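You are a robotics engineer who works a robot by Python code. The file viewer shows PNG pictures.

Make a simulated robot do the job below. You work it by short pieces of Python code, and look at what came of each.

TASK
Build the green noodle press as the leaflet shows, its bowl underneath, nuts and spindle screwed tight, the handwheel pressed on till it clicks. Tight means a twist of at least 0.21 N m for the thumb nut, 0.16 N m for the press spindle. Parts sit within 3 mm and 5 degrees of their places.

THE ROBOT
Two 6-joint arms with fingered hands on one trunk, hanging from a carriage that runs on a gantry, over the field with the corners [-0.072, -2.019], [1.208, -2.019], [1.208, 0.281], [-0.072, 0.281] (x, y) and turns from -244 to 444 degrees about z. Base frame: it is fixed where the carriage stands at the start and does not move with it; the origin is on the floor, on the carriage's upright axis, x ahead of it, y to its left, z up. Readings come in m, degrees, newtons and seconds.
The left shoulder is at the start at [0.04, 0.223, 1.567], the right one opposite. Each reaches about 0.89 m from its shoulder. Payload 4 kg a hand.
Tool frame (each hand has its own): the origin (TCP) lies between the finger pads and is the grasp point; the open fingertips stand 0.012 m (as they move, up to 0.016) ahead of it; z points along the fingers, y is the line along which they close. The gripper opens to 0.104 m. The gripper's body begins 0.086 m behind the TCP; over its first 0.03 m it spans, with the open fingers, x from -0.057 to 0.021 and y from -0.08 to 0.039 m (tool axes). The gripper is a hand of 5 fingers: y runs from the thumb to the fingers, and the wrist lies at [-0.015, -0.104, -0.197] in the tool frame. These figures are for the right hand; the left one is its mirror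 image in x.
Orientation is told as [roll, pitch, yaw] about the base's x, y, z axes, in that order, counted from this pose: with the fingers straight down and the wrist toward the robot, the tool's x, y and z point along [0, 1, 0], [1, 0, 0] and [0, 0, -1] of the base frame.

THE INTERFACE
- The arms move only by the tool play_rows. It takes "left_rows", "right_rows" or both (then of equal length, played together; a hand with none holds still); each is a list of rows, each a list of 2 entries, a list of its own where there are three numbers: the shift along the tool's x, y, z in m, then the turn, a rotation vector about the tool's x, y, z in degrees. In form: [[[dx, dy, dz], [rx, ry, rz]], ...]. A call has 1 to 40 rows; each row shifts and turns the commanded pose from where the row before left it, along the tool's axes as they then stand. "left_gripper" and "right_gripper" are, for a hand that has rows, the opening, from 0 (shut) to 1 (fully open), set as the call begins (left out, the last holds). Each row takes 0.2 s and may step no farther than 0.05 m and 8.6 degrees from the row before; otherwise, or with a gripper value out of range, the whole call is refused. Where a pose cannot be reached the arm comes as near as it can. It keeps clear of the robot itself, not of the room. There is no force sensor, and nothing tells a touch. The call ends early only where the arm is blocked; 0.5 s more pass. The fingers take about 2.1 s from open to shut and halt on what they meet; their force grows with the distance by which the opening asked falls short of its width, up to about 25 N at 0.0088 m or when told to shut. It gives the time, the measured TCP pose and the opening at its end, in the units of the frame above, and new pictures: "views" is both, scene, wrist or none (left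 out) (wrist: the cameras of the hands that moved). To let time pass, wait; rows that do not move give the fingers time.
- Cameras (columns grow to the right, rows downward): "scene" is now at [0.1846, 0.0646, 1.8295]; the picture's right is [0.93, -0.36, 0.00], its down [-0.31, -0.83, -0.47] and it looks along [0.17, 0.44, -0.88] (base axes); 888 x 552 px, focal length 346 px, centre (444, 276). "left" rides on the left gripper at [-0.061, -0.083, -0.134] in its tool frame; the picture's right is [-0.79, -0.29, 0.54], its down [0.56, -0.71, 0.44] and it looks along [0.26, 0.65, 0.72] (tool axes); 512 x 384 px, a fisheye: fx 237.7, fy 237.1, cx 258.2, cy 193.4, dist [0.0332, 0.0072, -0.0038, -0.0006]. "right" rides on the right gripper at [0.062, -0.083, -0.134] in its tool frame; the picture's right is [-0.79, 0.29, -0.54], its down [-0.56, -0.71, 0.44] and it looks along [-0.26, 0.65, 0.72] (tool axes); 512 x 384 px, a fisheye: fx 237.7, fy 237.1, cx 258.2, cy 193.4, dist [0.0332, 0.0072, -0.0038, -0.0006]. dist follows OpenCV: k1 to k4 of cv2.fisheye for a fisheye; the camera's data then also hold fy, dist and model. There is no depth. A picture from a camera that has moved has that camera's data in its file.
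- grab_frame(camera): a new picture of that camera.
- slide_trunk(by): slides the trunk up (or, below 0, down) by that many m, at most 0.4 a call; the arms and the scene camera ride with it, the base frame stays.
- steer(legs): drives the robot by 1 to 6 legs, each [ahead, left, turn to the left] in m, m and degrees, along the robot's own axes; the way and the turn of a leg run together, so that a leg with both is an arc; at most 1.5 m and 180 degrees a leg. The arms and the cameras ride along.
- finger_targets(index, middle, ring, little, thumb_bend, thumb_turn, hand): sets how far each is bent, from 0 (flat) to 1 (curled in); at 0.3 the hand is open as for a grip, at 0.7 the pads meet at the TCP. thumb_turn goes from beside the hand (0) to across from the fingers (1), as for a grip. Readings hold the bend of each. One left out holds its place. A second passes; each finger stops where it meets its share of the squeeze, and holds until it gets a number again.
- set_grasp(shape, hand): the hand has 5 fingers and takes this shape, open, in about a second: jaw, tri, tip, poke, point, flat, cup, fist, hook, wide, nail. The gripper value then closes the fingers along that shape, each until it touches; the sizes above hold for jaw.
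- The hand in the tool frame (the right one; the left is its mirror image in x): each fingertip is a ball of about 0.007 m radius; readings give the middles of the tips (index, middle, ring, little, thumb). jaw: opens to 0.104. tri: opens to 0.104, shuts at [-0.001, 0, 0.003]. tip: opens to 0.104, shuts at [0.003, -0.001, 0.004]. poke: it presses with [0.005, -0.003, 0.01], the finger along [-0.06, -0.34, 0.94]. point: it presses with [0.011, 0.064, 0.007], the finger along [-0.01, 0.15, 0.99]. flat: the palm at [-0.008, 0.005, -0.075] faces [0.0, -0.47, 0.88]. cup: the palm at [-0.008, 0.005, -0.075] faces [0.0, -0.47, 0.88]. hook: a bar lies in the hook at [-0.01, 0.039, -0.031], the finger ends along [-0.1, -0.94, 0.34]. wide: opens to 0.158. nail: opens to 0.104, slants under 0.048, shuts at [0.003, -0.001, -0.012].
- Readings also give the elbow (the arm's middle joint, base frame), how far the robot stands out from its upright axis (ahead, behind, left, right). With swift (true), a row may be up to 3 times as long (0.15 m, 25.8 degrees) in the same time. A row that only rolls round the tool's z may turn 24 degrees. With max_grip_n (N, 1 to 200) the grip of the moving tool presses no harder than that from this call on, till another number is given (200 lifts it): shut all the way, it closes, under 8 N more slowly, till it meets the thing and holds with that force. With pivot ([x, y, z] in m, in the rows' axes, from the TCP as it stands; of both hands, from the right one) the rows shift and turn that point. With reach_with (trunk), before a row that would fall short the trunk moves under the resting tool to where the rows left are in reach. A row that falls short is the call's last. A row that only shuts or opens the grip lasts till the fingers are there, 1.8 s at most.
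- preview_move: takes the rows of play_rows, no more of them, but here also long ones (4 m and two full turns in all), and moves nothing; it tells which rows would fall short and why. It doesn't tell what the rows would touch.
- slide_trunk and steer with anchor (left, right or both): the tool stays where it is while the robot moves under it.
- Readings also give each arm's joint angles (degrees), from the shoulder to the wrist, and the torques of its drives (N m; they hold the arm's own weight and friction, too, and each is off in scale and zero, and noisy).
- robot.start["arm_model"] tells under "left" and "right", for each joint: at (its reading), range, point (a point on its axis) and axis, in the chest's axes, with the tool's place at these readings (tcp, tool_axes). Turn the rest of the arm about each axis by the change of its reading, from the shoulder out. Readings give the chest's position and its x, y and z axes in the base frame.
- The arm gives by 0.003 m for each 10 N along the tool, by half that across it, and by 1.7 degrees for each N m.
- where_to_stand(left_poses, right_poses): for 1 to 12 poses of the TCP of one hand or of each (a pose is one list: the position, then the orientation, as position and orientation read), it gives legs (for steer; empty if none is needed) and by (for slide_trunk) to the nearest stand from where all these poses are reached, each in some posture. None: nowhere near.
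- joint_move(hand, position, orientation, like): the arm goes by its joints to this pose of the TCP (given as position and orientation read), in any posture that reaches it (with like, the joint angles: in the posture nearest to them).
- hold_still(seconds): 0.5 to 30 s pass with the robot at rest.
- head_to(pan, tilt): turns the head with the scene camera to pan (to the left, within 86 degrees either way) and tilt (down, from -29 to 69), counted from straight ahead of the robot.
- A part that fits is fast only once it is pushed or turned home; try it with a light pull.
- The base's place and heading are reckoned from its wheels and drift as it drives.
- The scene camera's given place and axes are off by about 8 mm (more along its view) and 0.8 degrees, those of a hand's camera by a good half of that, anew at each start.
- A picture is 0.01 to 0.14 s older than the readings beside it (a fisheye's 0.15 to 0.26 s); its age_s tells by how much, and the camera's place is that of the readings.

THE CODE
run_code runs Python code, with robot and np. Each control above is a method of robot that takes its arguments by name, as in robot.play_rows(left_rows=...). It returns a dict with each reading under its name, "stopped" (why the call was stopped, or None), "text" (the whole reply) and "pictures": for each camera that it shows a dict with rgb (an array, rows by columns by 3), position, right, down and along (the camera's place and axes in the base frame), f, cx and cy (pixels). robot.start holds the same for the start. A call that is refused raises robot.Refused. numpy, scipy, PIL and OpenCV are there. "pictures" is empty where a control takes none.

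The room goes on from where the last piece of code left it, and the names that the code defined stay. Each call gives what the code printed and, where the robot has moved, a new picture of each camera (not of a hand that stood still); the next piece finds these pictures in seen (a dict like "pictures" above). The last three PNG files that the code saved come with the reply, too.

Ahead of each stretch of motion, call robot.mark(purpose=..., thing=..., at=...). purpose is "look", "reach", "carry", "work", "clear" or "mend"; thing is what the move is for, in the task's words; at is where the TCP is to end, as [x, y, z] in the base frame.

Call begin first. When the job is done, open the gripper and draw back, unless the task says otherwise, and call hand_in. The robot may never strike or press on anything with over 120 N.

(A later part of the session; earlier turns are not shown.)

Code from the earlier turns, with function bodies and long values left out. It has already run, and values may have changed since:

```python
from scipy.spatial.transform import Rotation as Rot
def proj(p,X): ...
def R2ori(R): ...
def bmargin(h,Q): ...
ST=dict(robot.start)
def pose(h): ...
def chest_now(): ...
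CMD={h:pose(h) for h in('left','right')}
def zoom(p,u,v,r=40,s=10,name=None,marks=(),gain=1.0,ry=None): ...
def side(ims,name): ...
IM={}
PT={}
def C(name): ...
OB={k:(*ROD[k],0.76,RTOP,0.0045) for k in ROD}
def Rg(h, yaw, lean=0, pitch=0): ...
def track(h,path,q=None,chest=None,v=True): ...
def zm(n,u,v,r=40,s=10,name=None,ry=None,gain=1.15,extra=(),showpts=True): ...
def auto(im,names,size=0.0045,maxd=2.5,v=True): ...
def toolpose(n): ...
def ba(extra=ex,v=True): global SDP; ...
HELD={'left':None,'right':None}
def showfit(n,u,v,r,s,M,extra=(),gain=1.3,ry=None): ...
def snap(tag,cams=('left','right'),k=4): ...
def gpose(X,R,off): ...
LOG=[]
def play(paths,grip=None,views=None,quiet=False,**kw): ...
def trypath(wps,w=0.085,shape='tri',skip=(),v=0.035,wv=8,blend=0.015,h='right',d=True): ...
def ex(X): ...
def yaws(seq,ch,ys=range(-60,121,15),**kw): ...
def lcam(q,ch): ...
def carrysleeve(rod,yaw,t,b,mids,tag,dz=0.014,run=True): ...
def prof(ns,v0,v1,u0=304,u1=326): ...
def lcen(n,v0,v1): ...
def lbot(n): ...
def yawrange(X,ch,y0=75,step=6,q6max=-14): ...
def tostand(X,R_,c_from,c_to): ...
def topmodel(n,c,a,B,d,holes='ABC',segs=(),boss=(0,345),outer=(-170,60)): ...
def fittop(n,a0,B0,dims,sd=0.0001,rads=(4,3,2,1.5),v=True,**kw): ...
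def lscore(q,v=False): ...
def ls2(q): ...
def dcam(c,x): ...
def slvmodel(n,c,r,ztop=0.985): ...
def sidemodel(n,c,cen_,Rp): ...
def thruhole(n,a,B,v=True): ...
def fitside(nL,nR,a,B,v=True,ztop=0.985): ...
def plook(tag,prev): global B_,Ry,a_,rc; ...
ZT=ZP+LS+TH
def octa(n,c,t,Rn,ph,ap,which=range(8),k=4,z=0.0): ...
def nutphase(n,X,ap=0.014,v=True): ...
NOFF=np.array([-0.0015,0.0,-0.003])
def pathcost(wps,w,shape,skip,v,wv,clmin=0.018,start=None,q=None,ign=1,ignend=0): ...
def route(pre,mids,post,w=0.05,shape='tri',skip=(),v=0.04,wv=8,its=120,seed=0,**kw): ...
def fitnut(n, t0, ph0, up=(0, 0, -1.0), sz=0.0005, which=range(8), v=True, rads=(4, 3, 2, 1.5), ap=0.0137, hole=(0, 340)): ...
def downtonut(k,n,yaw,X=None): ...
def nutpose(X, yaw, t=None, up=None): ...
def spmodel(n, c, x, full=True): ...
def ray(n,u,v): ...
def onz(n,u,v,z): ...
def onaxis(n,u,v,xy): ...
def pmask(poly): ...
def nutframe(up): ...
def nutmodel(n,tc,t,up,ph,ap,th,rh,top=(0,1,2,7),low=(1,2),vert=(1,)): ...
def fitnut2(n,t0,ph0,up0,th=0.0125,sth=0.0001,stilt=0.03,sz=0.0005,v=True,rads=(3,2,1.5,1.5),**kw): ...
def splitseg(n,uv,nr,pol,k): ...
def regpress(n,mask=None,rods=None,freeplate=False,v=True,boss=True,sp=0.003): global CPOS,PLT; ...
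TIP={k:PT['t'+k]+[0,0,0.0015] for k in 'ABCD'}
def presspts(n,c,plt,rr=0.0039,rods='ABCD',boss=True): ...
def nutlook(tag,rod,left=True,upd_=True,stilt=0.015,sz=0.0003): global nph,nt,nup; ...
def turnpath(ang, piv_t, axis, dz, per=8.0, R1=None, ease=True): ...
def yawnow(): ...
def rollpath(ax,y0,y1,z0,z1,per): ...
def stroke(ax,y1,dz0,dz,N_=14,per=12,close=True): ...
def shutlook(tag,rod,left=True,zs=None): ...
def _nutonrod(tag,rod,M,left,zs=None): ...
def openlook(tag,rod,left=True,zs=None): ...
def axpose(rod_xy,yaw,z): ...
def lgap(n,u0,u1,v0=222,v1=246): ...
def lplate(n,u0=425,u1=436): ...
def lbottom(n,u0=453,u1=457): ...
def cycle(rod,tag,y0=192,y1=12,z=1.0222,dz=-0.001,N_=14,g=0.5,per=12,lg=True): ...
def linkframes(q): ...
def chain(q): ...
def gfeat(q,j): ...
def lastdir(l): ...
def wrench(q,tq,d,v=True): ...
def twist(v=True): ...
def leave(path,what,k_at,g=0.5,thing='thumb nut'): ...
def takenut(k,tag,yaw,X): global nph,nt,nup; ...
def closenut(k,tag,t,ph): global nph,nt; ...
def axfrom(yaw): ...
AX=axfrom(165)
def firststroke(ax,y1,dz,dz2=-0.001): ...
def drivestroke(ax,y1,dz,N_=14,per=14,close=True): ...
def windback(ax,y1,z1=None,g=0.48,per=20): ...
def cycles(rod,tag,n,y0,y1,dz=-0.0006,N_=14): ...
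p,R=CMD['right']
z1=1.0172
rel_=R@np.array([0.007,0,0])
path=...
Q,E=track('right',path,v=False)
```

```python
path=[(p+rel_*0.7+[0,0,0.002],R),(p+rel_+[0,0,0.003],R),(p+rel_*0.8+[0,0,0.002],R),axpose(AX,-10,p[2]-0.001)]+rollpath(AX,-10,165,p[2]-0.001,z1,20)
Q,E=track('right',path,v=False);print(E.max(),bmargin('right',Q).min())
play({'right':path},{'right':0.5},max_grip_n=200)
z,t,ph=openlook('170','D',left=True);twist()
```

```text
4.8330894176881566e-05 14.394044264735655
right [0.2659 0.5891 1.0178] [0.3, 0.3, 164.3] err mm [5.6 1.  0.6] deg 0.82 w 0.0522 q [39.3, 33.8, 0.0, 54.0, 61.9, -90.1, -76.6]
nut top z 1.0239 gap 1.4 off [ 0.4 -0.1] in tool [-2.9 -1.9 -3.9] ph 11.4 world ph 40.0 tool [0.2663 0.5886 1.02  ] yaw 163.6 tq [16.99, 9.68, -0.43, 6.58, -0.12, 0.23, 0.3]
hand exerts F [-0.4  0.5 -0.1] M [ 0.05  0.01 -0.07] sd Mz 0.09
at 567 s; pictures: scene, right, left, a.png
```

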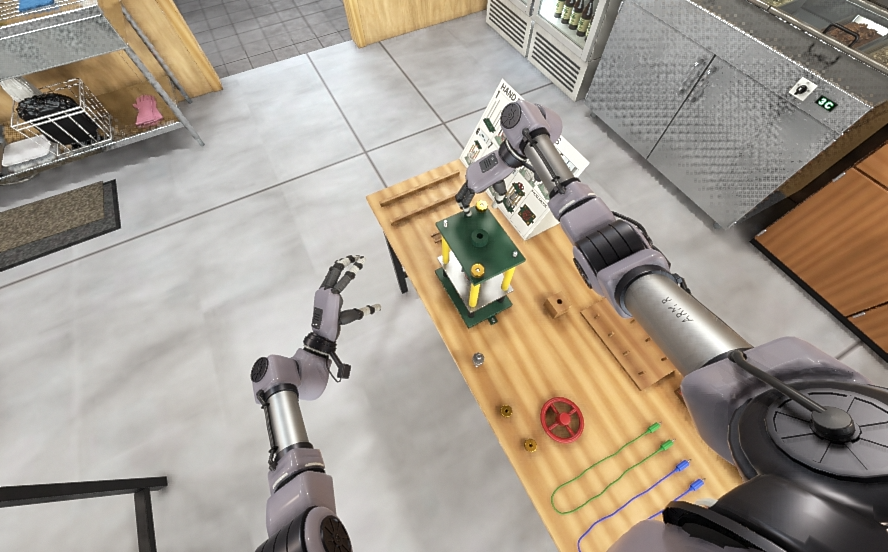

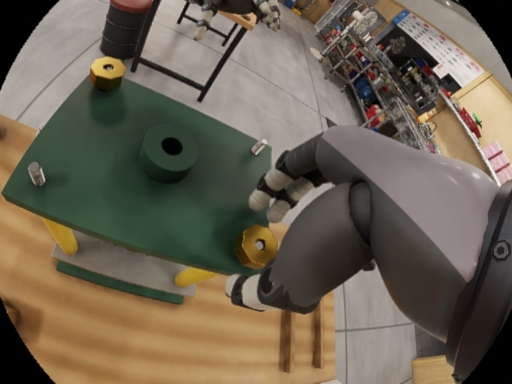

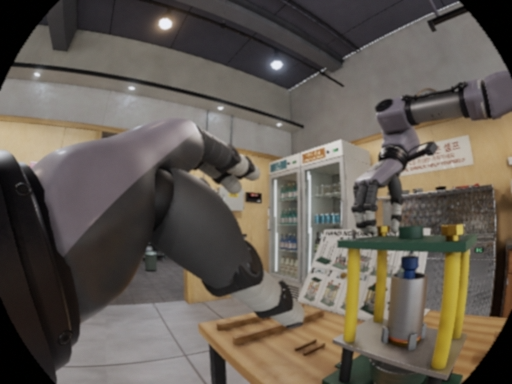

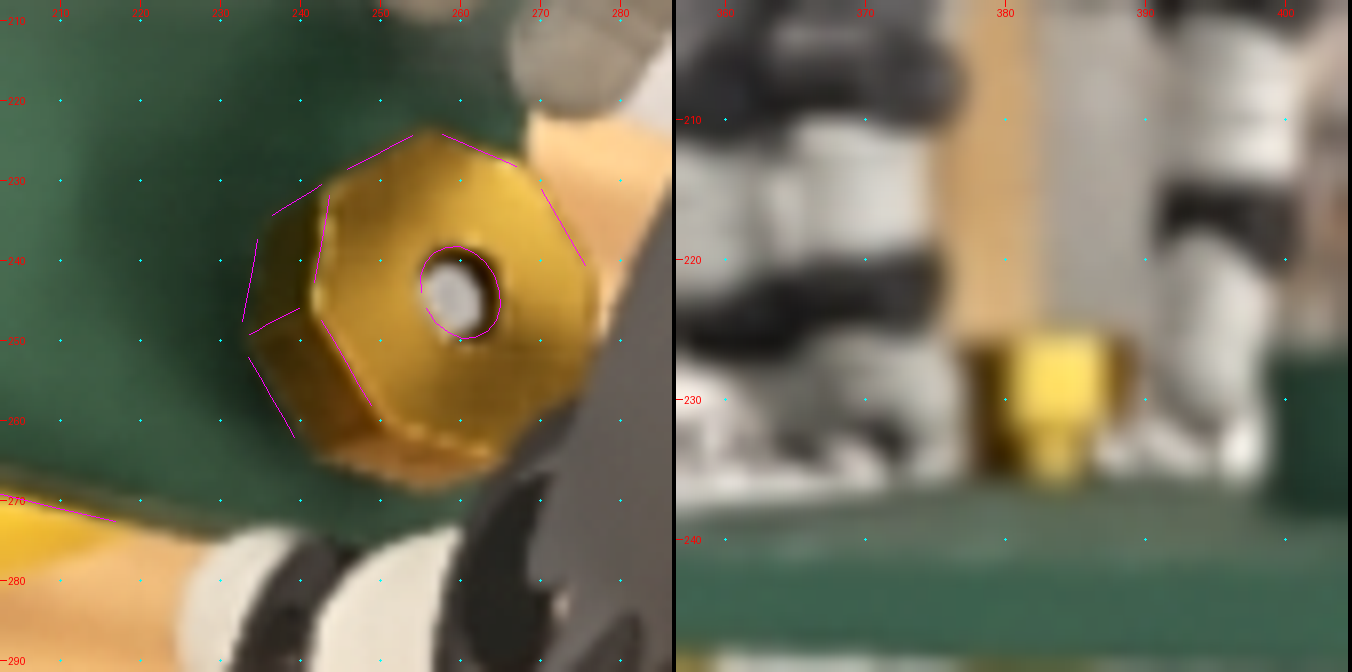

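```python
robot.mark(purpose='work',thing='thumb nut',at=[0.2678,0.5911,1.019])
m=drivestroke(AX,-15,0.0,14);z,t,ph=shutlook('171s','D',zs=[1.0232]);print(ST['right_fingertips'],pose('right')[0])
```

```text
right [0.2711 0.6045 1.0241] [0.7, -0.2, -15.5] err mm [ 6.6 11.3  6.9] deg 0.88 w 0.0121 q [47.6, 10.9, 0.0, 37.6, -27.7, -98.7, 109.8]
time: 571.4
left_position: [-0.0575, 0.5241, 1.0252]
left_orientation: [-57.4, -51.8, 84.0]
left_grip_width: 0.1037
left_shape: jaw
left_bend: [0.3, 0.3, 0.3, 0.3, 0.3, 0.98]
left_fingertips: [[-0.0107, 0.0578, 0.0025], [0.0103, 0.0591, 0.0039], [0.0305, 0.0583, 0.0008], [0.0546, 0.0551, -0.0184], [0.0006, -0.0599, 0.0015]]
left_joint angles: [32.7, -13.3, 0.0, 38.5, 104.0, -59.9, -86.4]
left_joint torques: [15.96, -6.07, -0.9, 7.59, 1.48, -0.63, -0.08]
left_elbow: [-0.2637, 0.134, 1.1737]
right_position: [0.2711, 0.6045, 1.0241]
right_orientation: [0.7, -0.2, -15.5]
right_grip_width: 0.0121
r
Traceback (most recent call last):
  File "code323", line 2, in <module>
    m=drivestroke(AX,-15,0.0,14);z,t,ph=shutlook('171s','D',zs=[1.0232]);print(ST['right_fingertips'],pose('right')[0])
  File "code311", line 5, in drivestroke
    play({'right':path},{'right':0.0},quiet=True,max_grip_n=N_);w=twist(False)
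    ~~~~^^^^^^^^^^^^^^^^^^^^^^^^^^^^^^^^^^^^^^^^^^^^^^^^^^^^^^^
  File "code53", line 6, in play
    r=_play(paths,grip,views,quiet,**kw)
  File "code25", line 23, in play
    rep(r,paths.keys());print(r['text'][:600]);raise RuntimeError('move fell short')
                                               ^^^^^^^^^^^^^^^^^^^^^^^^^^^^^^^^^^^^^
RuntimeError: move fell short
at 571 s; pictures: scene, right, left
```

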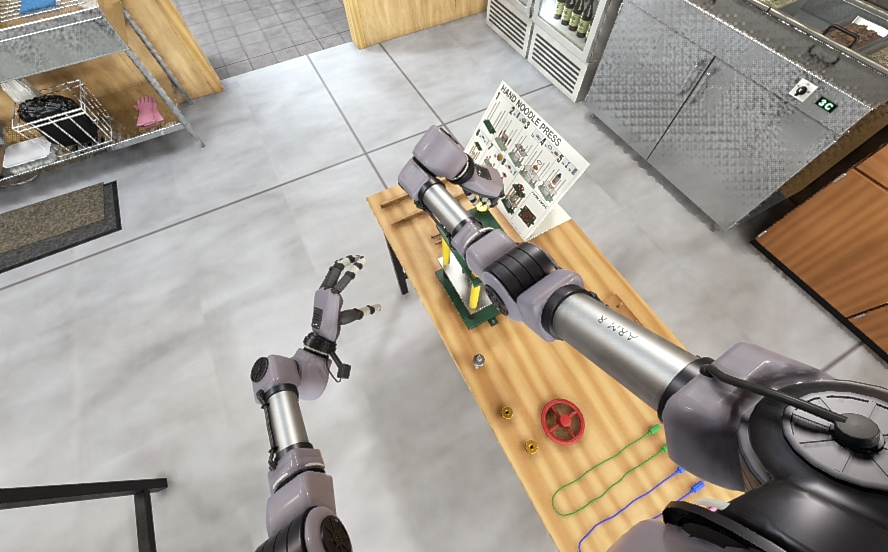

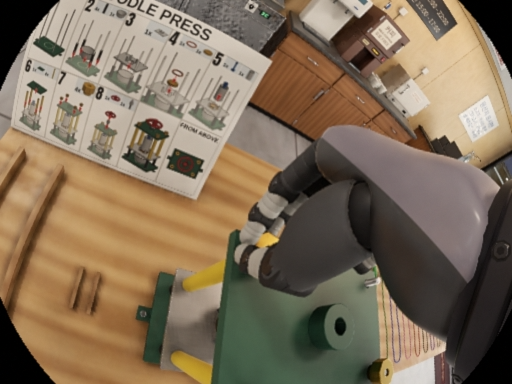

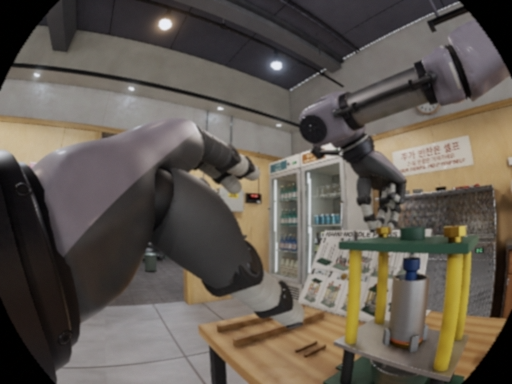

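```python
snap('171');print(wrench(np.array(ST['right_joint angles']),np.array(ST['right_joint torques']),np.zeros(7)),ST['right_fingertips'])
u,v=proj(C('L138'),TIP['D'])+[0,2]
side([zoom(IM[n],u,v,16,14,gain=1.3) for n in('L168_1s','L169','L170','L171')],'a.png')
side([zoom(IM[n],250,245,40,9) for n in('R169','R171')],'b.png')
```

```text
hand exerts F [-23.4   0.5  -5.3] M [ 0.06 -0.05  0.42] sd Mz 0.09
[-23.4071   0.5308  -5.3167   0.0577  -0.0483   0.4152] [[0.0061, 0.0018, 0.0013], [-0.0105, 0.0183, 0.0054], [-0.0274, -0.0037, -0.0662], [-0.0431, -0.0072, -0.0717], [0.0023, -0.0121, 0.0016]]
at 571 s; pictures: a.png, b.png
```

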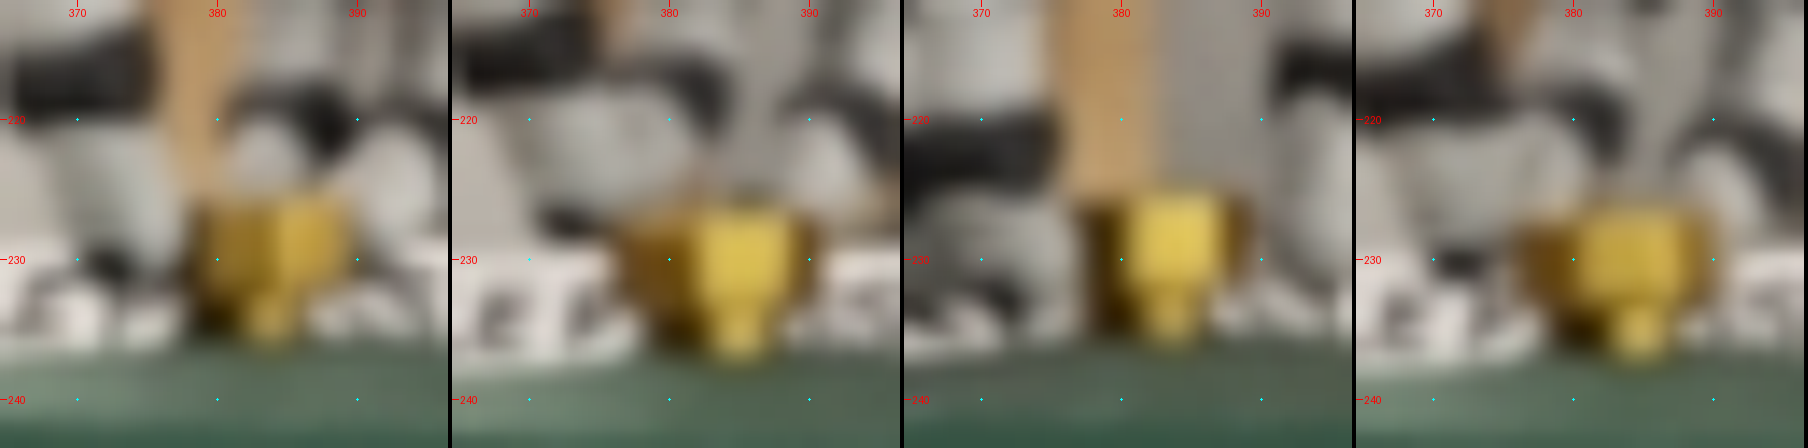

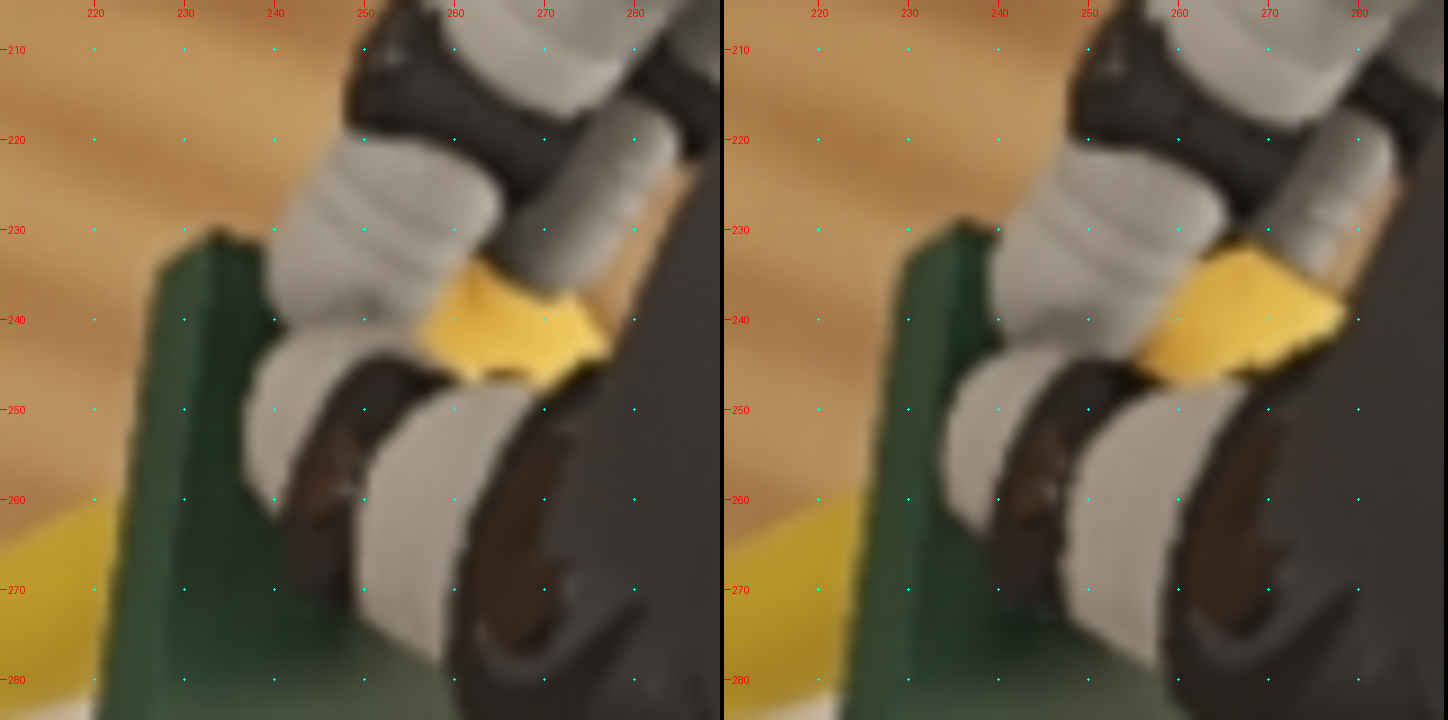

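```python
robot.mark(purpose='mend',thing='thumb nut',at=[0.2665,0.590,1.019])
p,R=CMD['right'];rel_=R@np.array([0.007,0,0])
path=[(p+rel_*0.7+[0,0,0.002],R),(p+rel_+[0,0,0.003],R),(p+rel_*0.8+[0,0,0.002],R),axpose(AX,-10,p[2])]+rollpath(AX,-10,83,p[2],p[2],20)
play({'right':path},{'right':0.5},max_grip_n=200)
z,t,ph=openlook('172','D',left=True);twist()
```

```text
right [0.265  0.5934 1.0193] [-0.4, 0.6, 82.1] err mm [4.2 1.7 2.1] deg 1.15 w 0.0527 q [17.7, 25.7, 0.0, 86.2, 12.2, -70.3, 20.9]
nut top z 1.0245 gap 2.0 off [-0.5  0. ] in tool [-2.3 -1.7 -4.5] ph -7.3 world ph 29.4 tool [0.266 0.593 1.02 ] yaw 81.7 tq [13.39, 9.61, -0.4, 7.13, -1.07, 0.92, 0.31]
hand exerts F [0.  0.8 0.7] M [ 0.01  0.02 -0.07] sd Mz 0.09
at 574 s; pictures: scene, right, left, a.png
```

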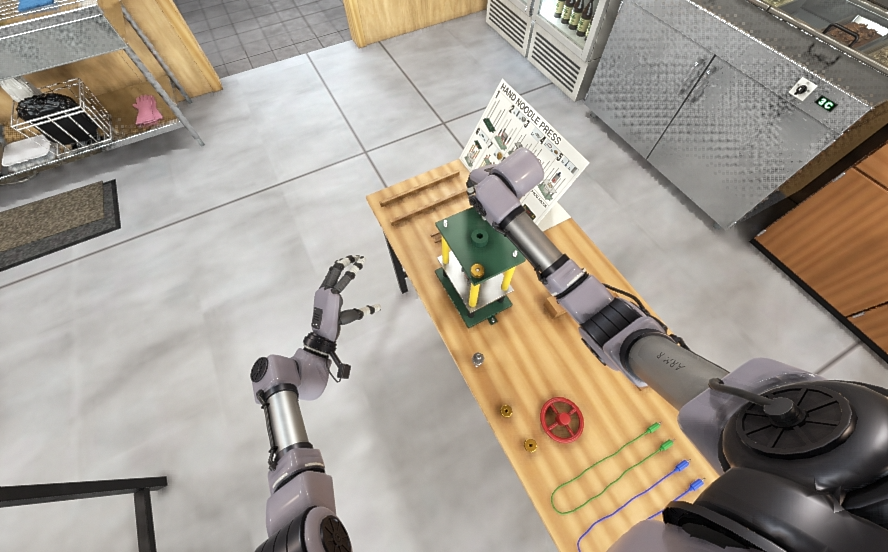

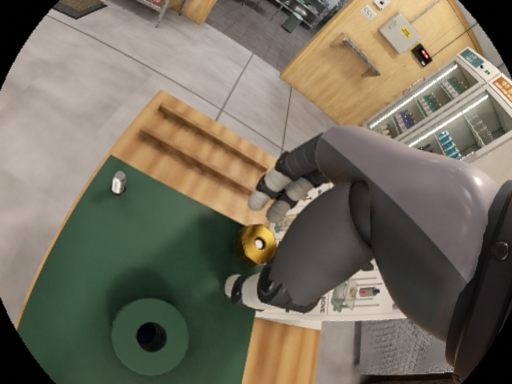

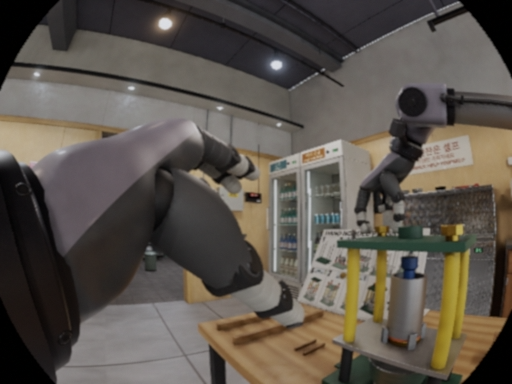

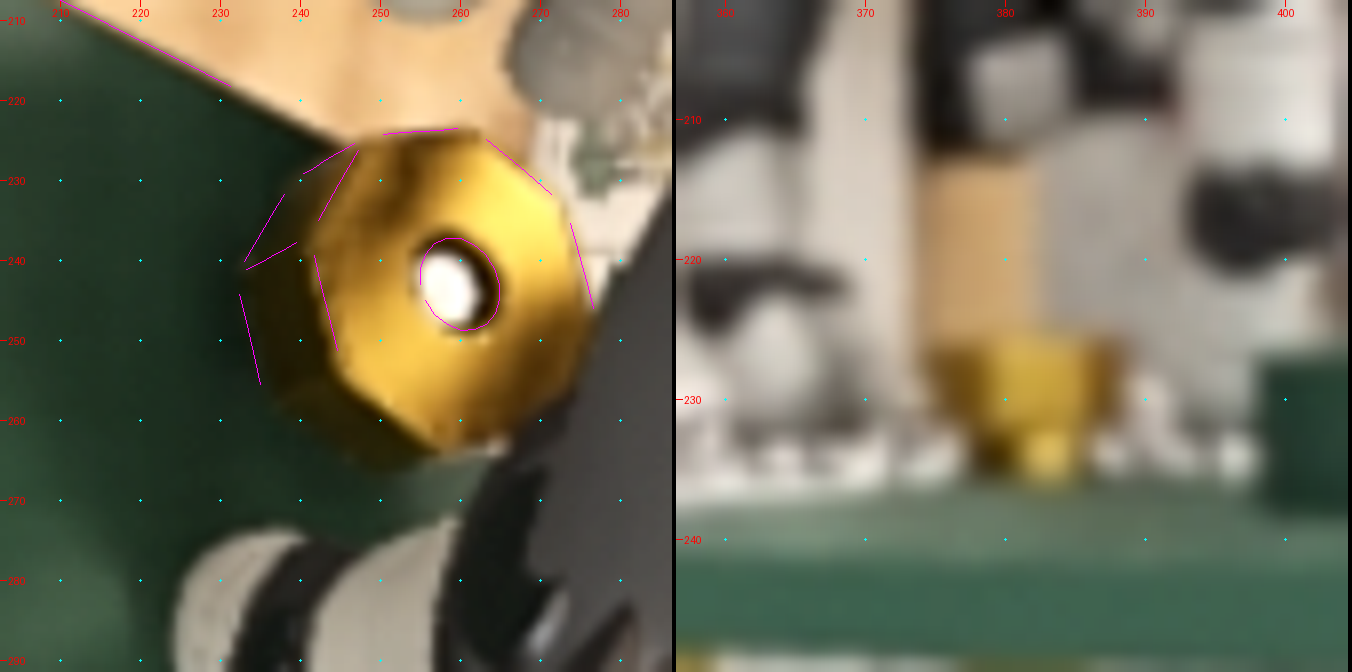

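```python
robot.mark(purpose='work',thing='thumb nut',at=[0.2665,0.592,1.019])
p,R=CMD['right']
play({'right':[(p,R)]},{'right':0.0},quiet=True,max_grip_n=25);w0=twist();print(ST['right_fingertips'])
z,t,ph=shutlook('173a','D',zs=[1.024])
play({'right':rollpath(AX,83,60,p[2],p[2],8)},max_grip_n=25);w1=twist();print(ST['right_fingertips'])
z,t,ph=shutlook('173','D',zs=[1.024])
```

```text
hand exerts F [-0.7 -1.5  0.1] M [-0.   -0.02  0.1 ] sd Mz 0.09
[[0.0073, 0.0136, 0.0043], [-0.0106, 0.0152, 0.0042], [-0.0265, -0.0068, -0.0607], [-0.042, -0.0093, -0.0656], [-0.0004, -0.0201, 0.0024]]
nut top z 1.0243 gap 1.8 off [-0.3 -0. ] in tool [-3.6 -2.  -5. ] ph -7.5 world ph 29.5 tool [0.265  0.5934 1.0193] yaw 82.0 tq [12.66, 9.28, -0.33, 7.01, -1.28, 0.5, 0.38]
right [0.2625 0.5943 1.0196] [-0.1, 0.3, 59.6] err mm [1.  1.9 2.4] deg 0.51 w 0.0163 q [20.9, 19.4, 0.0, 82.0, -5.8, -75.7, 42.0]
hand exerts F [-6.5 -2.6 -1.8] M [ 0.02 -0.01  0.47] sd Mz 0.09
[[0.0067, 0.0124, 0.0043], [-0.0102, 0.0178, 0.0035], [-0.0257, -0.0049, -0.0666], [-0.0426, -0.0064, -0.0709], [-0.0056, -0.02, 0.0016]]
nut top z 1.0237 gap 1.2 off [-0.3  0. ] in tool [-6.2 -1.6 -4.6] ph 10.7 world ph 25.6 tool [0.2636 0.5955 1.019 ] yaw 59.9 tq [12.69, 10.39, -0.46, 6.51, -2.38, -0.67, 0.48]
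at 577 s; pictures: scene, right, a.png
```

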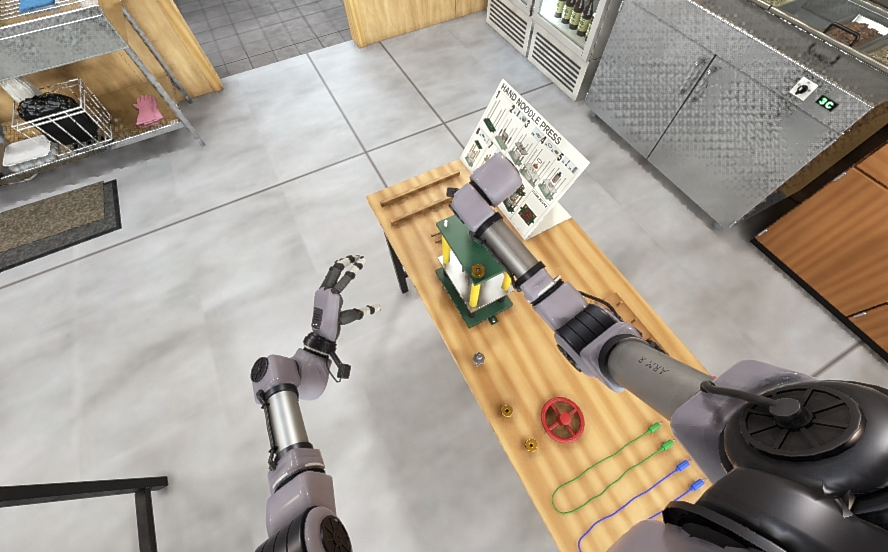

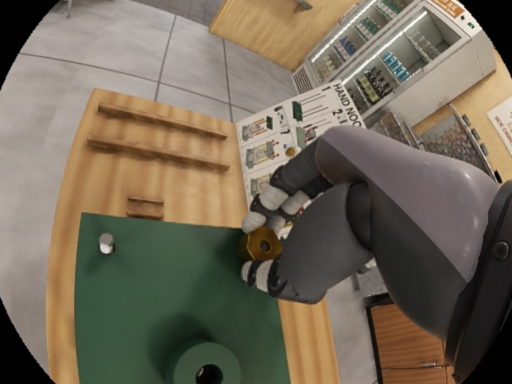

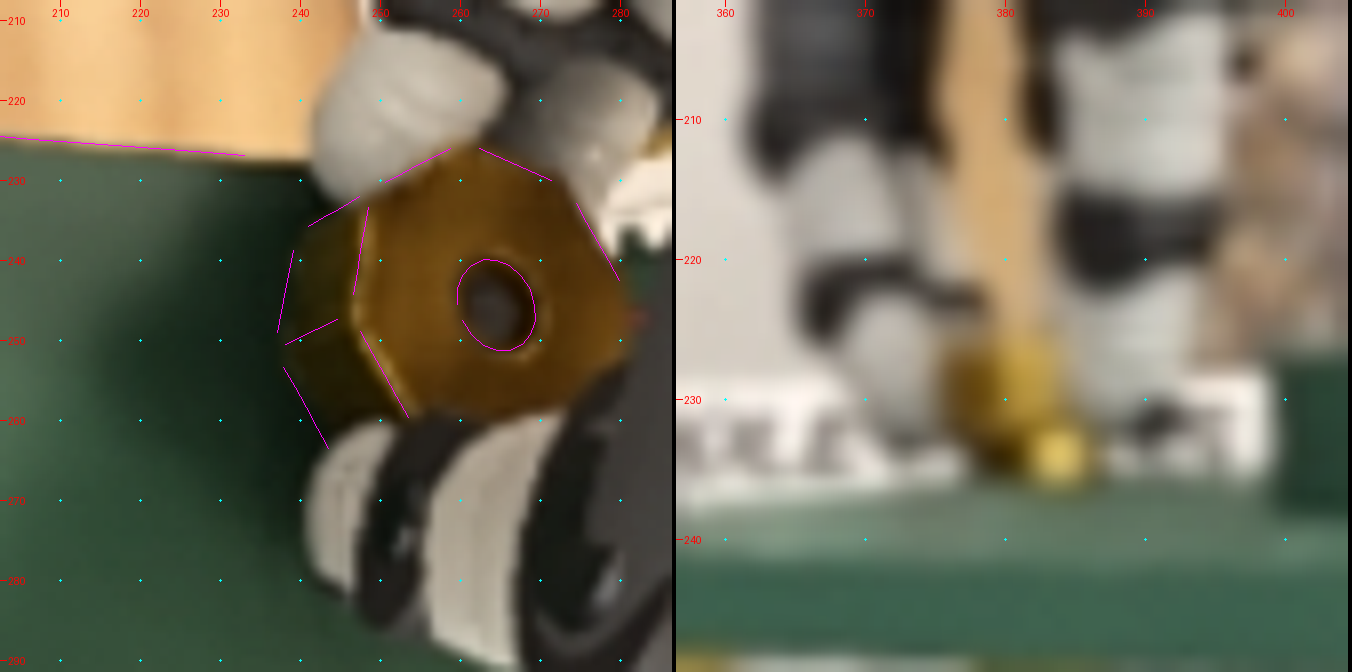

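```python
OB['nD']=(*TIP['D'][:2],ZT,1.0245,0.0155);HELD['right']=None
print(PT['n3'],PT['n4'],OB['n3'],OB['n4'],OB['spindle'],OB['wheel'])
snap('174',cams=('scene',));
zm('S174',520,420,70,7,'a.png')
```

```text
[0.1175 0.1736 0.7593] [0.1273 0.0809 0.7592] (np.float64(0.11745972546123987), np.float64(0.17344314683184797), 0.741, 0.76, 0.015) (np.float64(0.12730620879428287), np.float64(0.08076481233098143), 0.741, 0.76, 0.015) (0.112, 0.313, np.float64(0.7407607954851576), 0.835, 0.025) (0.23, 0.085, 0.75, 0.78, 0.052)
at 577 s; pictures: a.png
```

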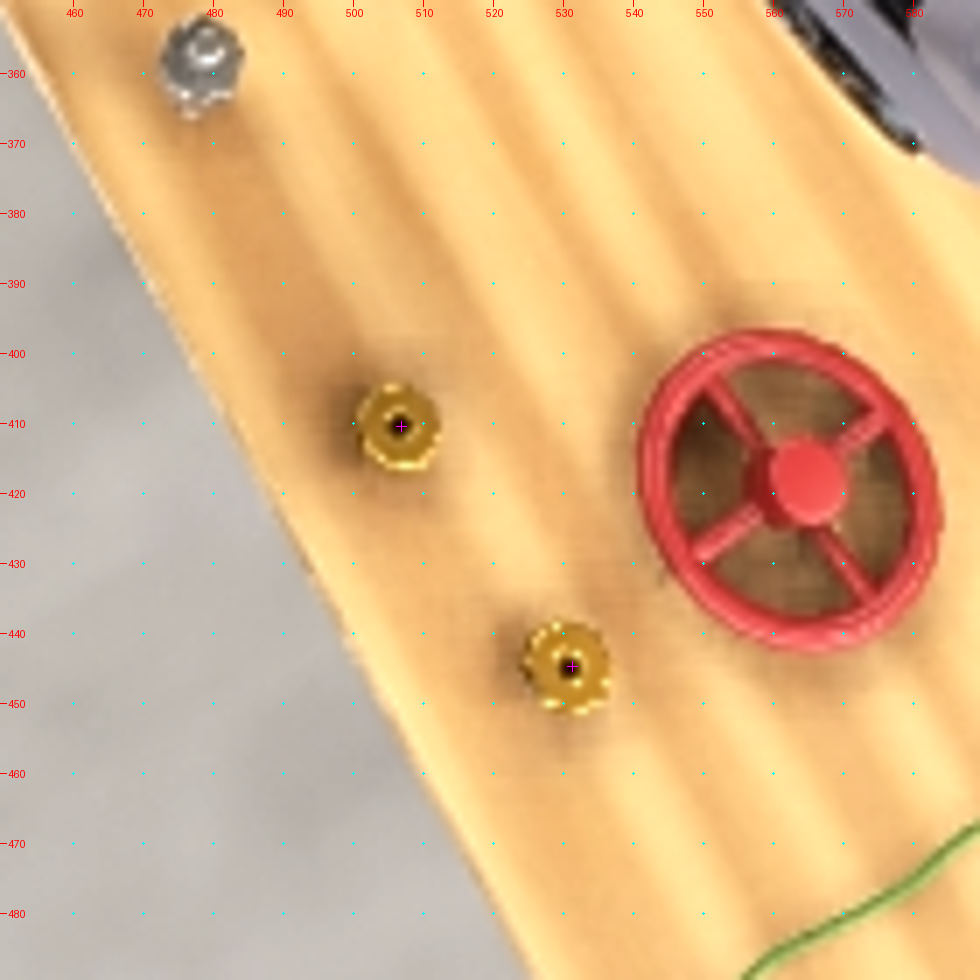

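```python
for k in('n3','n4'):
    L_=[]
    for n in IM:
        if n[0]=='S': continue
        try:
            c=C(n);d=np.linalg.norm(c['position']-PT[k]);uv=proj(c,PT[k])
            if 20<uv[0]<490 and 20<uv[1]<370 and (PT[k]-c['position'])@c['along']>0: L_.append((round(d,3),n,uv.round(0)))
        except Exception as e: pass
    L_.sort(key=lambda a:a[0]);print(k,L_[:8])
    side([zm(n,*uv,16,10) for _,n,uv in L_[:5]],k+'.png')
ch=chest_now()
for k in('n3','n4'):
    print(k,yaws([PT[k]+[0,0,0.04],PT[k]],ch,ys=range(-60,200,10),skip=(k,'table')))
for k in 'BC': print(k,yawrange(TIP[k]+[0,0,0.003],ch))
```

```text
n3 [(np.float64(0.447), 'R69', array([402., 177.])), (np.float64(0.449), 'R70', array([403., 175.])), (np.float64(0.455), 'R71', array([391., 182.])), (np.float64(0.461), 'R68', array([392., 184.])), (np.float64(0.467), 'R67', array([382., 190.])), (np.float64(0.47), 'R73', array([387., 349.])), (np.float64(0.471), 'L87', array([473., 366.])), (np.float64(0.471), 'L88', array([473., 366.]))]
n4 [(np.float64(0.519), 'R153', array([ 53., 129.])), (np.float64(0.521), 'R150', array([ 52., 128.])), (np.float64(0.521), 'R154', array([ 51., 128.])), (np.float64(0.521), 'R155', array([ 54., 128.])), (np.float64(0.521), 'R157', array([ 51., 127.])), (np.float64(0.522), 'R148', array([ 53., 129.])), (np.float64(0.522), 'R152', array([ 53., 128.])), (np.float64(0.522), 'R156', array([ 52., 128.]))]
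n3 [110, 120, 130, 140, 150, 160, 170, 180, 190]
n4 [120, 130, 140, 150, 160, 170, 180, 190]
B [9, 207]
C [-27, 195]
at 577 s; pictures: n3.png, n4.png
```

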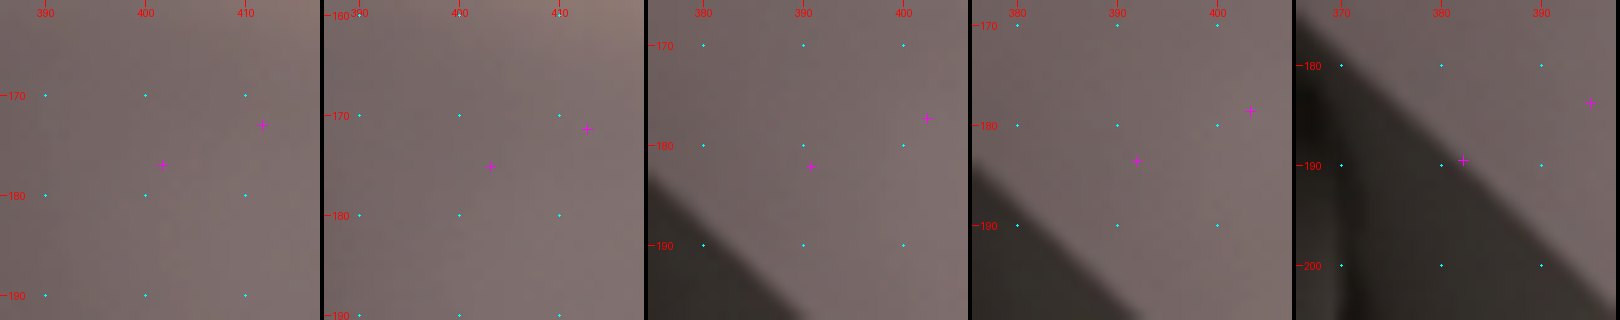

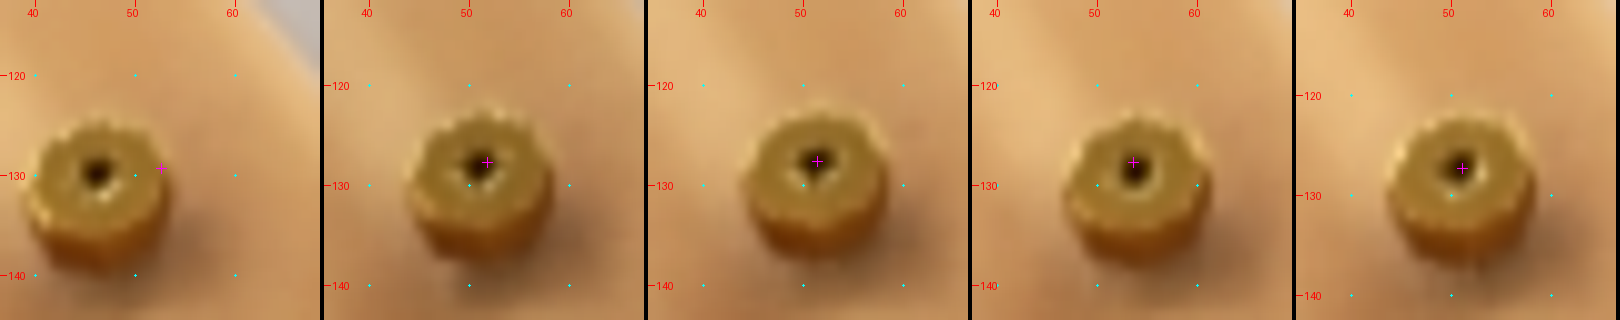

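```python
for k in('n3','n4'):
    for n in('R150','R154','R155','R157','S174'):
        try: nutphase(n,PT[k])
        except Exception as e: print(n,k,e)
```

```text
R150 xy [0.1202 0.1746] phase 19.8 apothem 0.013 hole 0.0036
R154 xy [0.119 0.175] phase 22.3 apothem 0.0131 hole 0.0036
R155 xy [0.1189 0.1764] phase 26.3 apothem 0.013 hole 0.0032
R157 xy [0.1185 0.1745] phase 24.0 apothem 0.0132 hole 0.0032
S174 xy [0.1175 0.1748] phase 18.2 apothem 0.013 hole 0.0035
R150 xy [0.1295 0.0821] phase 37.0 apothem 0.013 hole 0.0033
R154 xy [0.1286 0.0825] phase 33.2 apothem 0.0132 hole 0.0034
R155 xy [0.1287 0.0843] phase 39.1 apothem 0.0131 hole 0.0032
R157 xy [0.1285 0.0819] phase 32.4 apothem 0.0132 hole 0.0032
S174 xy [0.1267 0.0819] phase 35.6 apothem 0.0128 hole 0.0034
at 577 s; pictures: none, as the robot has not moved
```

```python
p,R=CMD['right'];R_=Rg('right',157);tg=gpose(PT['n3']+[0,0,0.04],R_,NOFF)
wps=route([(p+[0,0,0.04],R)],[[0.22,0.40,1.075,110],[0.15,0.24,0.95,150]],[tg],w=0.052,clmin=0.027,ign=2,its=160,v=0.04)
path=trypath(wps,w=0.052,v=0.04,blend=0.02)
```

```text
route [[0.171, 0.397, 1.074, 112.031], [0.125, 0.281, 0.945, 146.733]] cost 7.9 pen 0.0
chk right n 19 err 0.0001 margin 9 step 13 clear 0.009 nD row 0 end [-36.  11.   0. 109.  45. -52. -66.]  | every row is in reach
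9:nD 22:nD 25:nD 31:boss 31:boss 34:boss 36:nA 36:nA 21:nA 35:nA 41:tp0 60:tp0 84:tp0 55:spindle 42:spindle 39:spindle 41:n3 32:n3 30:n3
[0.261 0.592 1.033] [ 0.  0. 60.] [ 21.  20.  85.  -5. -78.  42.]
[0.256 0.58  1.058] [ 0.  0. 63.] [ 19.  21.  92.  -2. -82.  39.]
[0.242 0.55  1.061] [ 0.  0. 71.] [ 13.  23. 101.   3. -83.  34.]
[0.228 0.52  1.063] [ 0.  0. 79.] [  7.  25. 110.   8. -83.  31.]
[0.214 0.49  1.066] [ 0.  0. 87.] [  2.  28. 117.  13. -83.  27.]
[0.2   0.46  1.068] [ 0.  0. 95.] [ -4.  31. 123.  18. -81.  25.]
[0.187 0.43  1.071] [  0.   0. 103.] [ -9.  34. 129.  23. -79.  22.]
[0.173 0.4   1.071] [  0.   0. 111.] [-15.  38. 134.  27. -75.  20.]
[0.162 0.373 1.047] [  0.   0. 119.] [-20.  37. 135.  29. -70.  12.]
[0.152 0.348 1.019] [  0.   0. 127.] [-24.  34. 134.  31. -66.   1.]
[0.141 0.322 0.99 ] [  0.   0. 134.] [-27.  31. 133.  34. -64. -11.]
[0.131 0.296 0.961] [  0.   0. 142.] [-29.  27. 131.  37. -64. -23.]
[0.124 0.271 0.931] [  0.   0. 148.] [-31.  23. 128.  39. -63. -34.]
[0.122 0.248 0.899] [  0.   0. 150.] [-33.  19. 125.  39. -60. -41.]
[0.121 0.224 0.867] [  0.   0. 152.] [-35.  16. 120.  40. -57. -49.]
[0.119 0.201 0.835] [  0.   0. 154.] [-36.  14. 116.  42. -55. -57.]
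[0.118 0.182 0.809] [  0.   0. 156.] [-36.  12. 111.  44. -53. -63.]
[0.117 0.174 0.799] [  0.   0. 157.] [-36.  11. 109.  44. -52. -66.]
[0.117 0.172 0.796] [  0.   0. 157.] [-36.  11. 109.  45. -52. -66.]
at 577 s; pictures: scene
```

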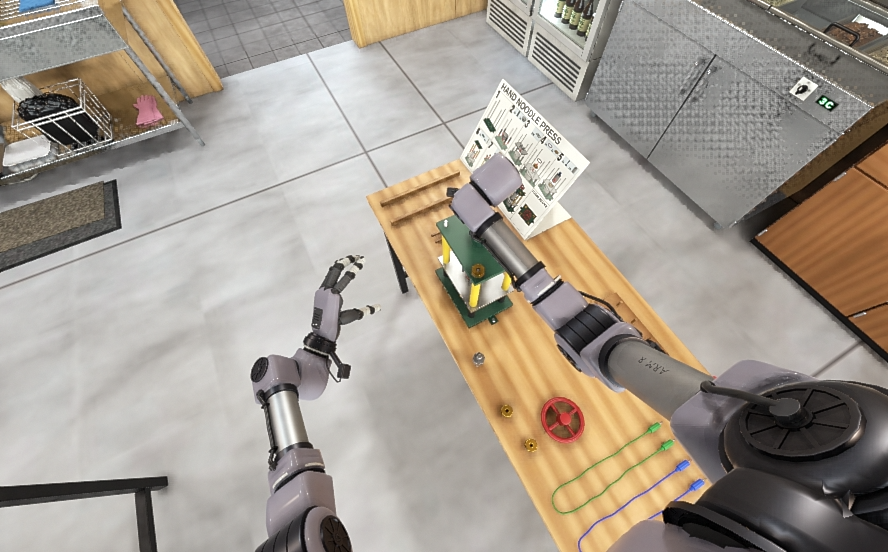

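```python
leave(path,'thumb nut',[0.117,0.174,0.757])
snap('175');auto('R175',['n3'],maxd=5);ba(ex,v=False)
x,M=nutphase('R175',PT['n3']);showfit('R175',232,252,45,9,M).save('a.png');print(toolpose('R175')[0],pose('right')[0],PT['n3'])
zoom(IM['L175'],410,232,70,7,'b.png',gain=1.5,ry=26)
```

```text
w 0.0508 tips [[0.0087, 0.0328, 0.0046], [-0.0102, 0.0329, 0.0039], [-0.0264, -0.0071, -0.0563], [-0.042, -0.0089, -0.0623], [-0.0005, -0.0339, 0.0035]] bend [0.5, 0.5, 0.95, 0.96, 0.5, 1.0] t 578.6
right [0.1143 0.1712 0.8015] [0.6, 0.2, 155.7] err mm [-2.6 -1.   5.2] deg 1.45 w 0.0509 q [-37.0, 10.5, 0.0, 110.3, 43.4, -52.0, -64.2]
R175 n3(1.4,0.2)
R175 xy [0.1175 0.1739] phase 21.7 apothem 0.0142 hole 0.0039
[0.1146 0.1706 0.8022] [0.1143 0.1712 0.8015] [0.1175 0.1739 0.7596]
at 583 s; pictures: scene, right, a.png, b.png
```

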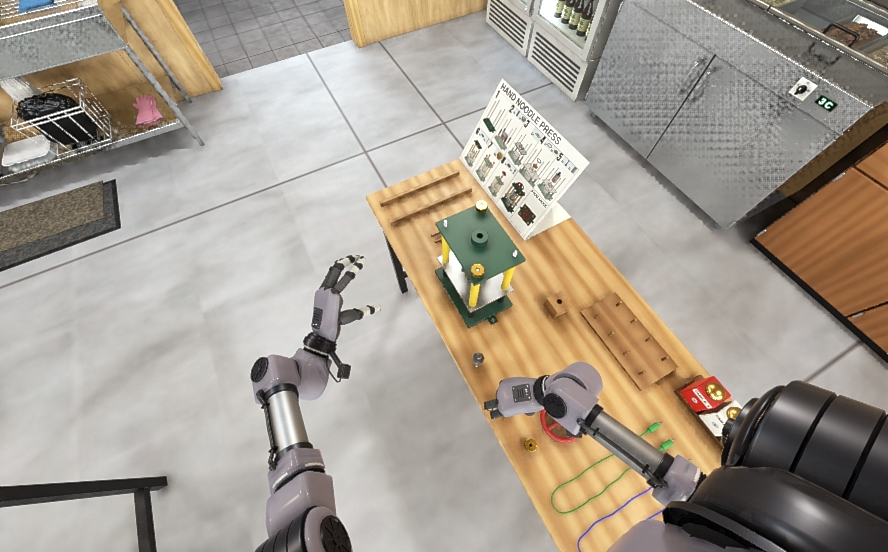

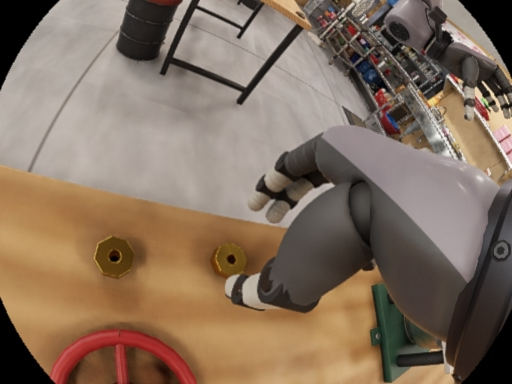

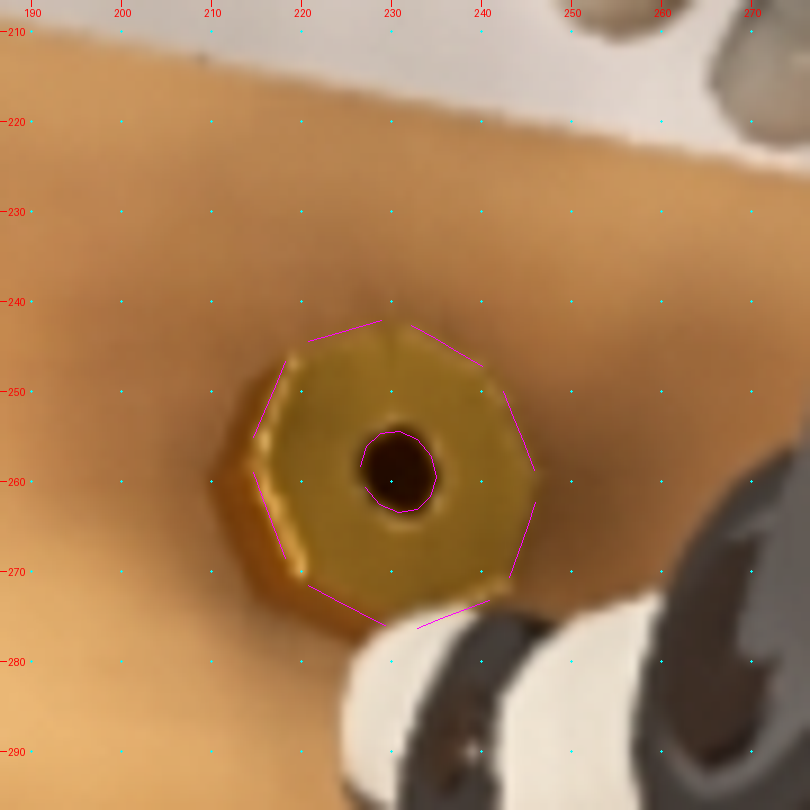

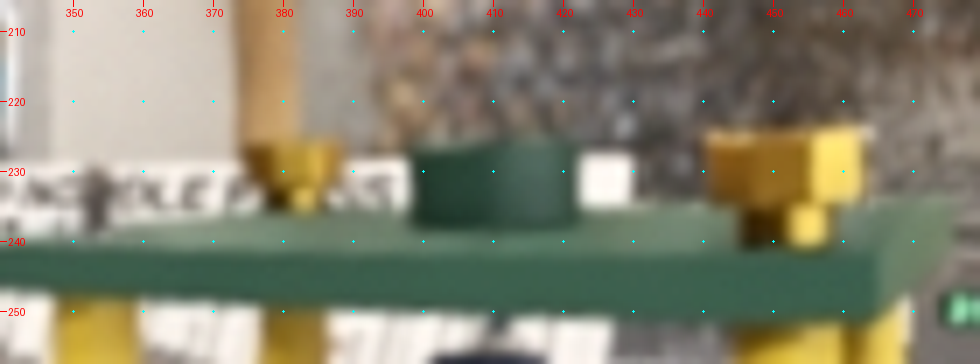

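```python
x4,M4=nutphase('R175',PT['n4'])
t,ph,M=takenut('n3','175',157,np.r_[x[:2],0.7592]);showfit('R175a',255,245,45,9,M).save('a.png')
assert np.abs(t-NOFF).max()<0.004
closenut('n3','175',t,ph)
p,R=CMD['right'];tg=nutpose(TIP['C']+[0,0,0.012],185)
wps=route([(p+[0,0,0.05],R)],[[0.12,0.28,0.95,160],[0.14,0.42,1.075,170]],[(tg[0]+[0,0,0.008],tg[1]),tg],w=0.025,clmin=0.027,ign=2,ignend=2,its=160,v=0.04)
path=trypath(wps,w=0.025,v=0.04,blend=0.02)
```

```text
R175 xy [0.1266 0.0817] phase 39.1 apothem 0.013 hole 0.0039
chk right n 6 err 0.0000 margin 30 step 3 clear 0.039 wheel row 5 end [-32.  10.   0.  98.  49. -48. -75.]  | every row is in reach
right [0.1159 0.1748 0.7585] [0.3, 0.1, 157.3] err mm [-3.3  0.7  8.3] deg 1.36 w 0.0509 q [-32.3, 9.7, 0.0, 99.8, 47.2, -49.4, -72.1]
fit mm [ 0.53 -2.25 -1.12  4.68 13.83  4.08] sd [0.35 0.46 0.74 2.41 0.1  0.07] rms 0.58
nut in open hand [ 0.5 -2.3 -1.1] 2.7 [ 0.3 -1.6 -0.9]
w 0.0201 tips [[0.0075, 0.0162, 0.0053], [-0.0101, 0.0148, 0.0037], [-0.0251, -0.0062, -0.0579], [-0.042, -0.0091, -0.064], [-0.0009, -0.0224, 0.0025]] bend [0.63, 0.64, 0.97, 0.98, 0.6, 1.0] t 585.9
fit mm [-0.63 -3.34 -1.05 -2.69  0.8  -0.35 13.83 12.59  4.15] sd [0.22 0.29 0.46 2.01 0.47 0.48 0.07 0.1  0.07] rms 1.02
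[-0.0006 -0.0033 -0.0011] -1.5415934434450695
route [[0.16, 0.299, 0.975, 175.72], [0.18, 0.411, 1.075, 191.015]] cost 7.85 pen 0.17
chk right n 18 err 0.0001 margin 8 step 13 clear 0.013 table row 0 end [  47.   23.    0.   54.   54. -103.  -86.] held 0.011 C row 17 | every row is in reach
12:table 43:table 40:spindle 52:spindle 57:spindle 79:spindle 73:tp0 50:tp0 34:nA 36:nA 35:nA 38:nA 35:nA 33:boss 37:boss 32:C 25:C 24:C
[0.119 0.174 0.766] [ -1.  -0. 158.] [-33.  11. 102.  47. -50. -72.]
[0.12  0.176 0.797] [ -1.  -0. 159.] [-36.  12. 109.  46. -52. -68.]
[0.126 0.195 0.83 ] [ -0.  -0. 161.] [-36.  16. 114.  47. -57. -64.]
[0.133 0.218 0.861] [ -0.  -0. 164.] [-34.  22. 118.  50. -61. -60.]
[0.141 0.24  0.893] [ -0.  -0. 168.] [-32.  28. 122.  54. -64. -57.]
[0.148 0.262 0.924] [ -0.  -0. 171.] [-29.  35. 124.  59. -66. -54.]
[0.155 0.285 0.955] [ -0.  -0. 174.] [-26.  43. 125.  66. -67. -52.]
[0.162 0.31  0.985] [ -0.  -0. 177.] [-22.  49. 125.  73. -69. -52.]
[0.167 0.338 1.01 ] [   0.    0. -179.] [-14.  51. 122.  79. -74. -55.]
[0.172 0.367 1.036] [   0.    0. -175.] [ -6.  50. 119.  83. -82. -57.]
[0.177 0.396 1.062] [   0.    0. -171.] [  3.  48. 114.  85. -91. -60.]
[0.178 0.432 1.073] [   0.    0. -170.] [  12.   42.  106.   82. -100.  -63.]
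[0.175 0.471 1.069] [   0.    0. -171.] [  20.   36.   97.   76. -105.  -67.]
[0.172 0.51  1.065] [   0.    0. -172.] [  28.   31.   86.   69. -107.  -71.]
[0.169 0.549 1.062] [   0.    0. -174.] [  36.   27.   74.   62. -107.  -77.]
[0.166 0.58  1.058] [   0.    0. -175.] [  44.   24.   61.   56. -105.  -82.]
[0.165 0.588 1.052] [   0.    0. -175.] [  46.   23.   56.   55. -104.  -85.]
[0.165 0.59  1.05 ] [   0.    0. -175.] [  47.   23.   54.   54. -103.  -86.]
at 586 s; pictures: scene, right, a.png, b.png
```

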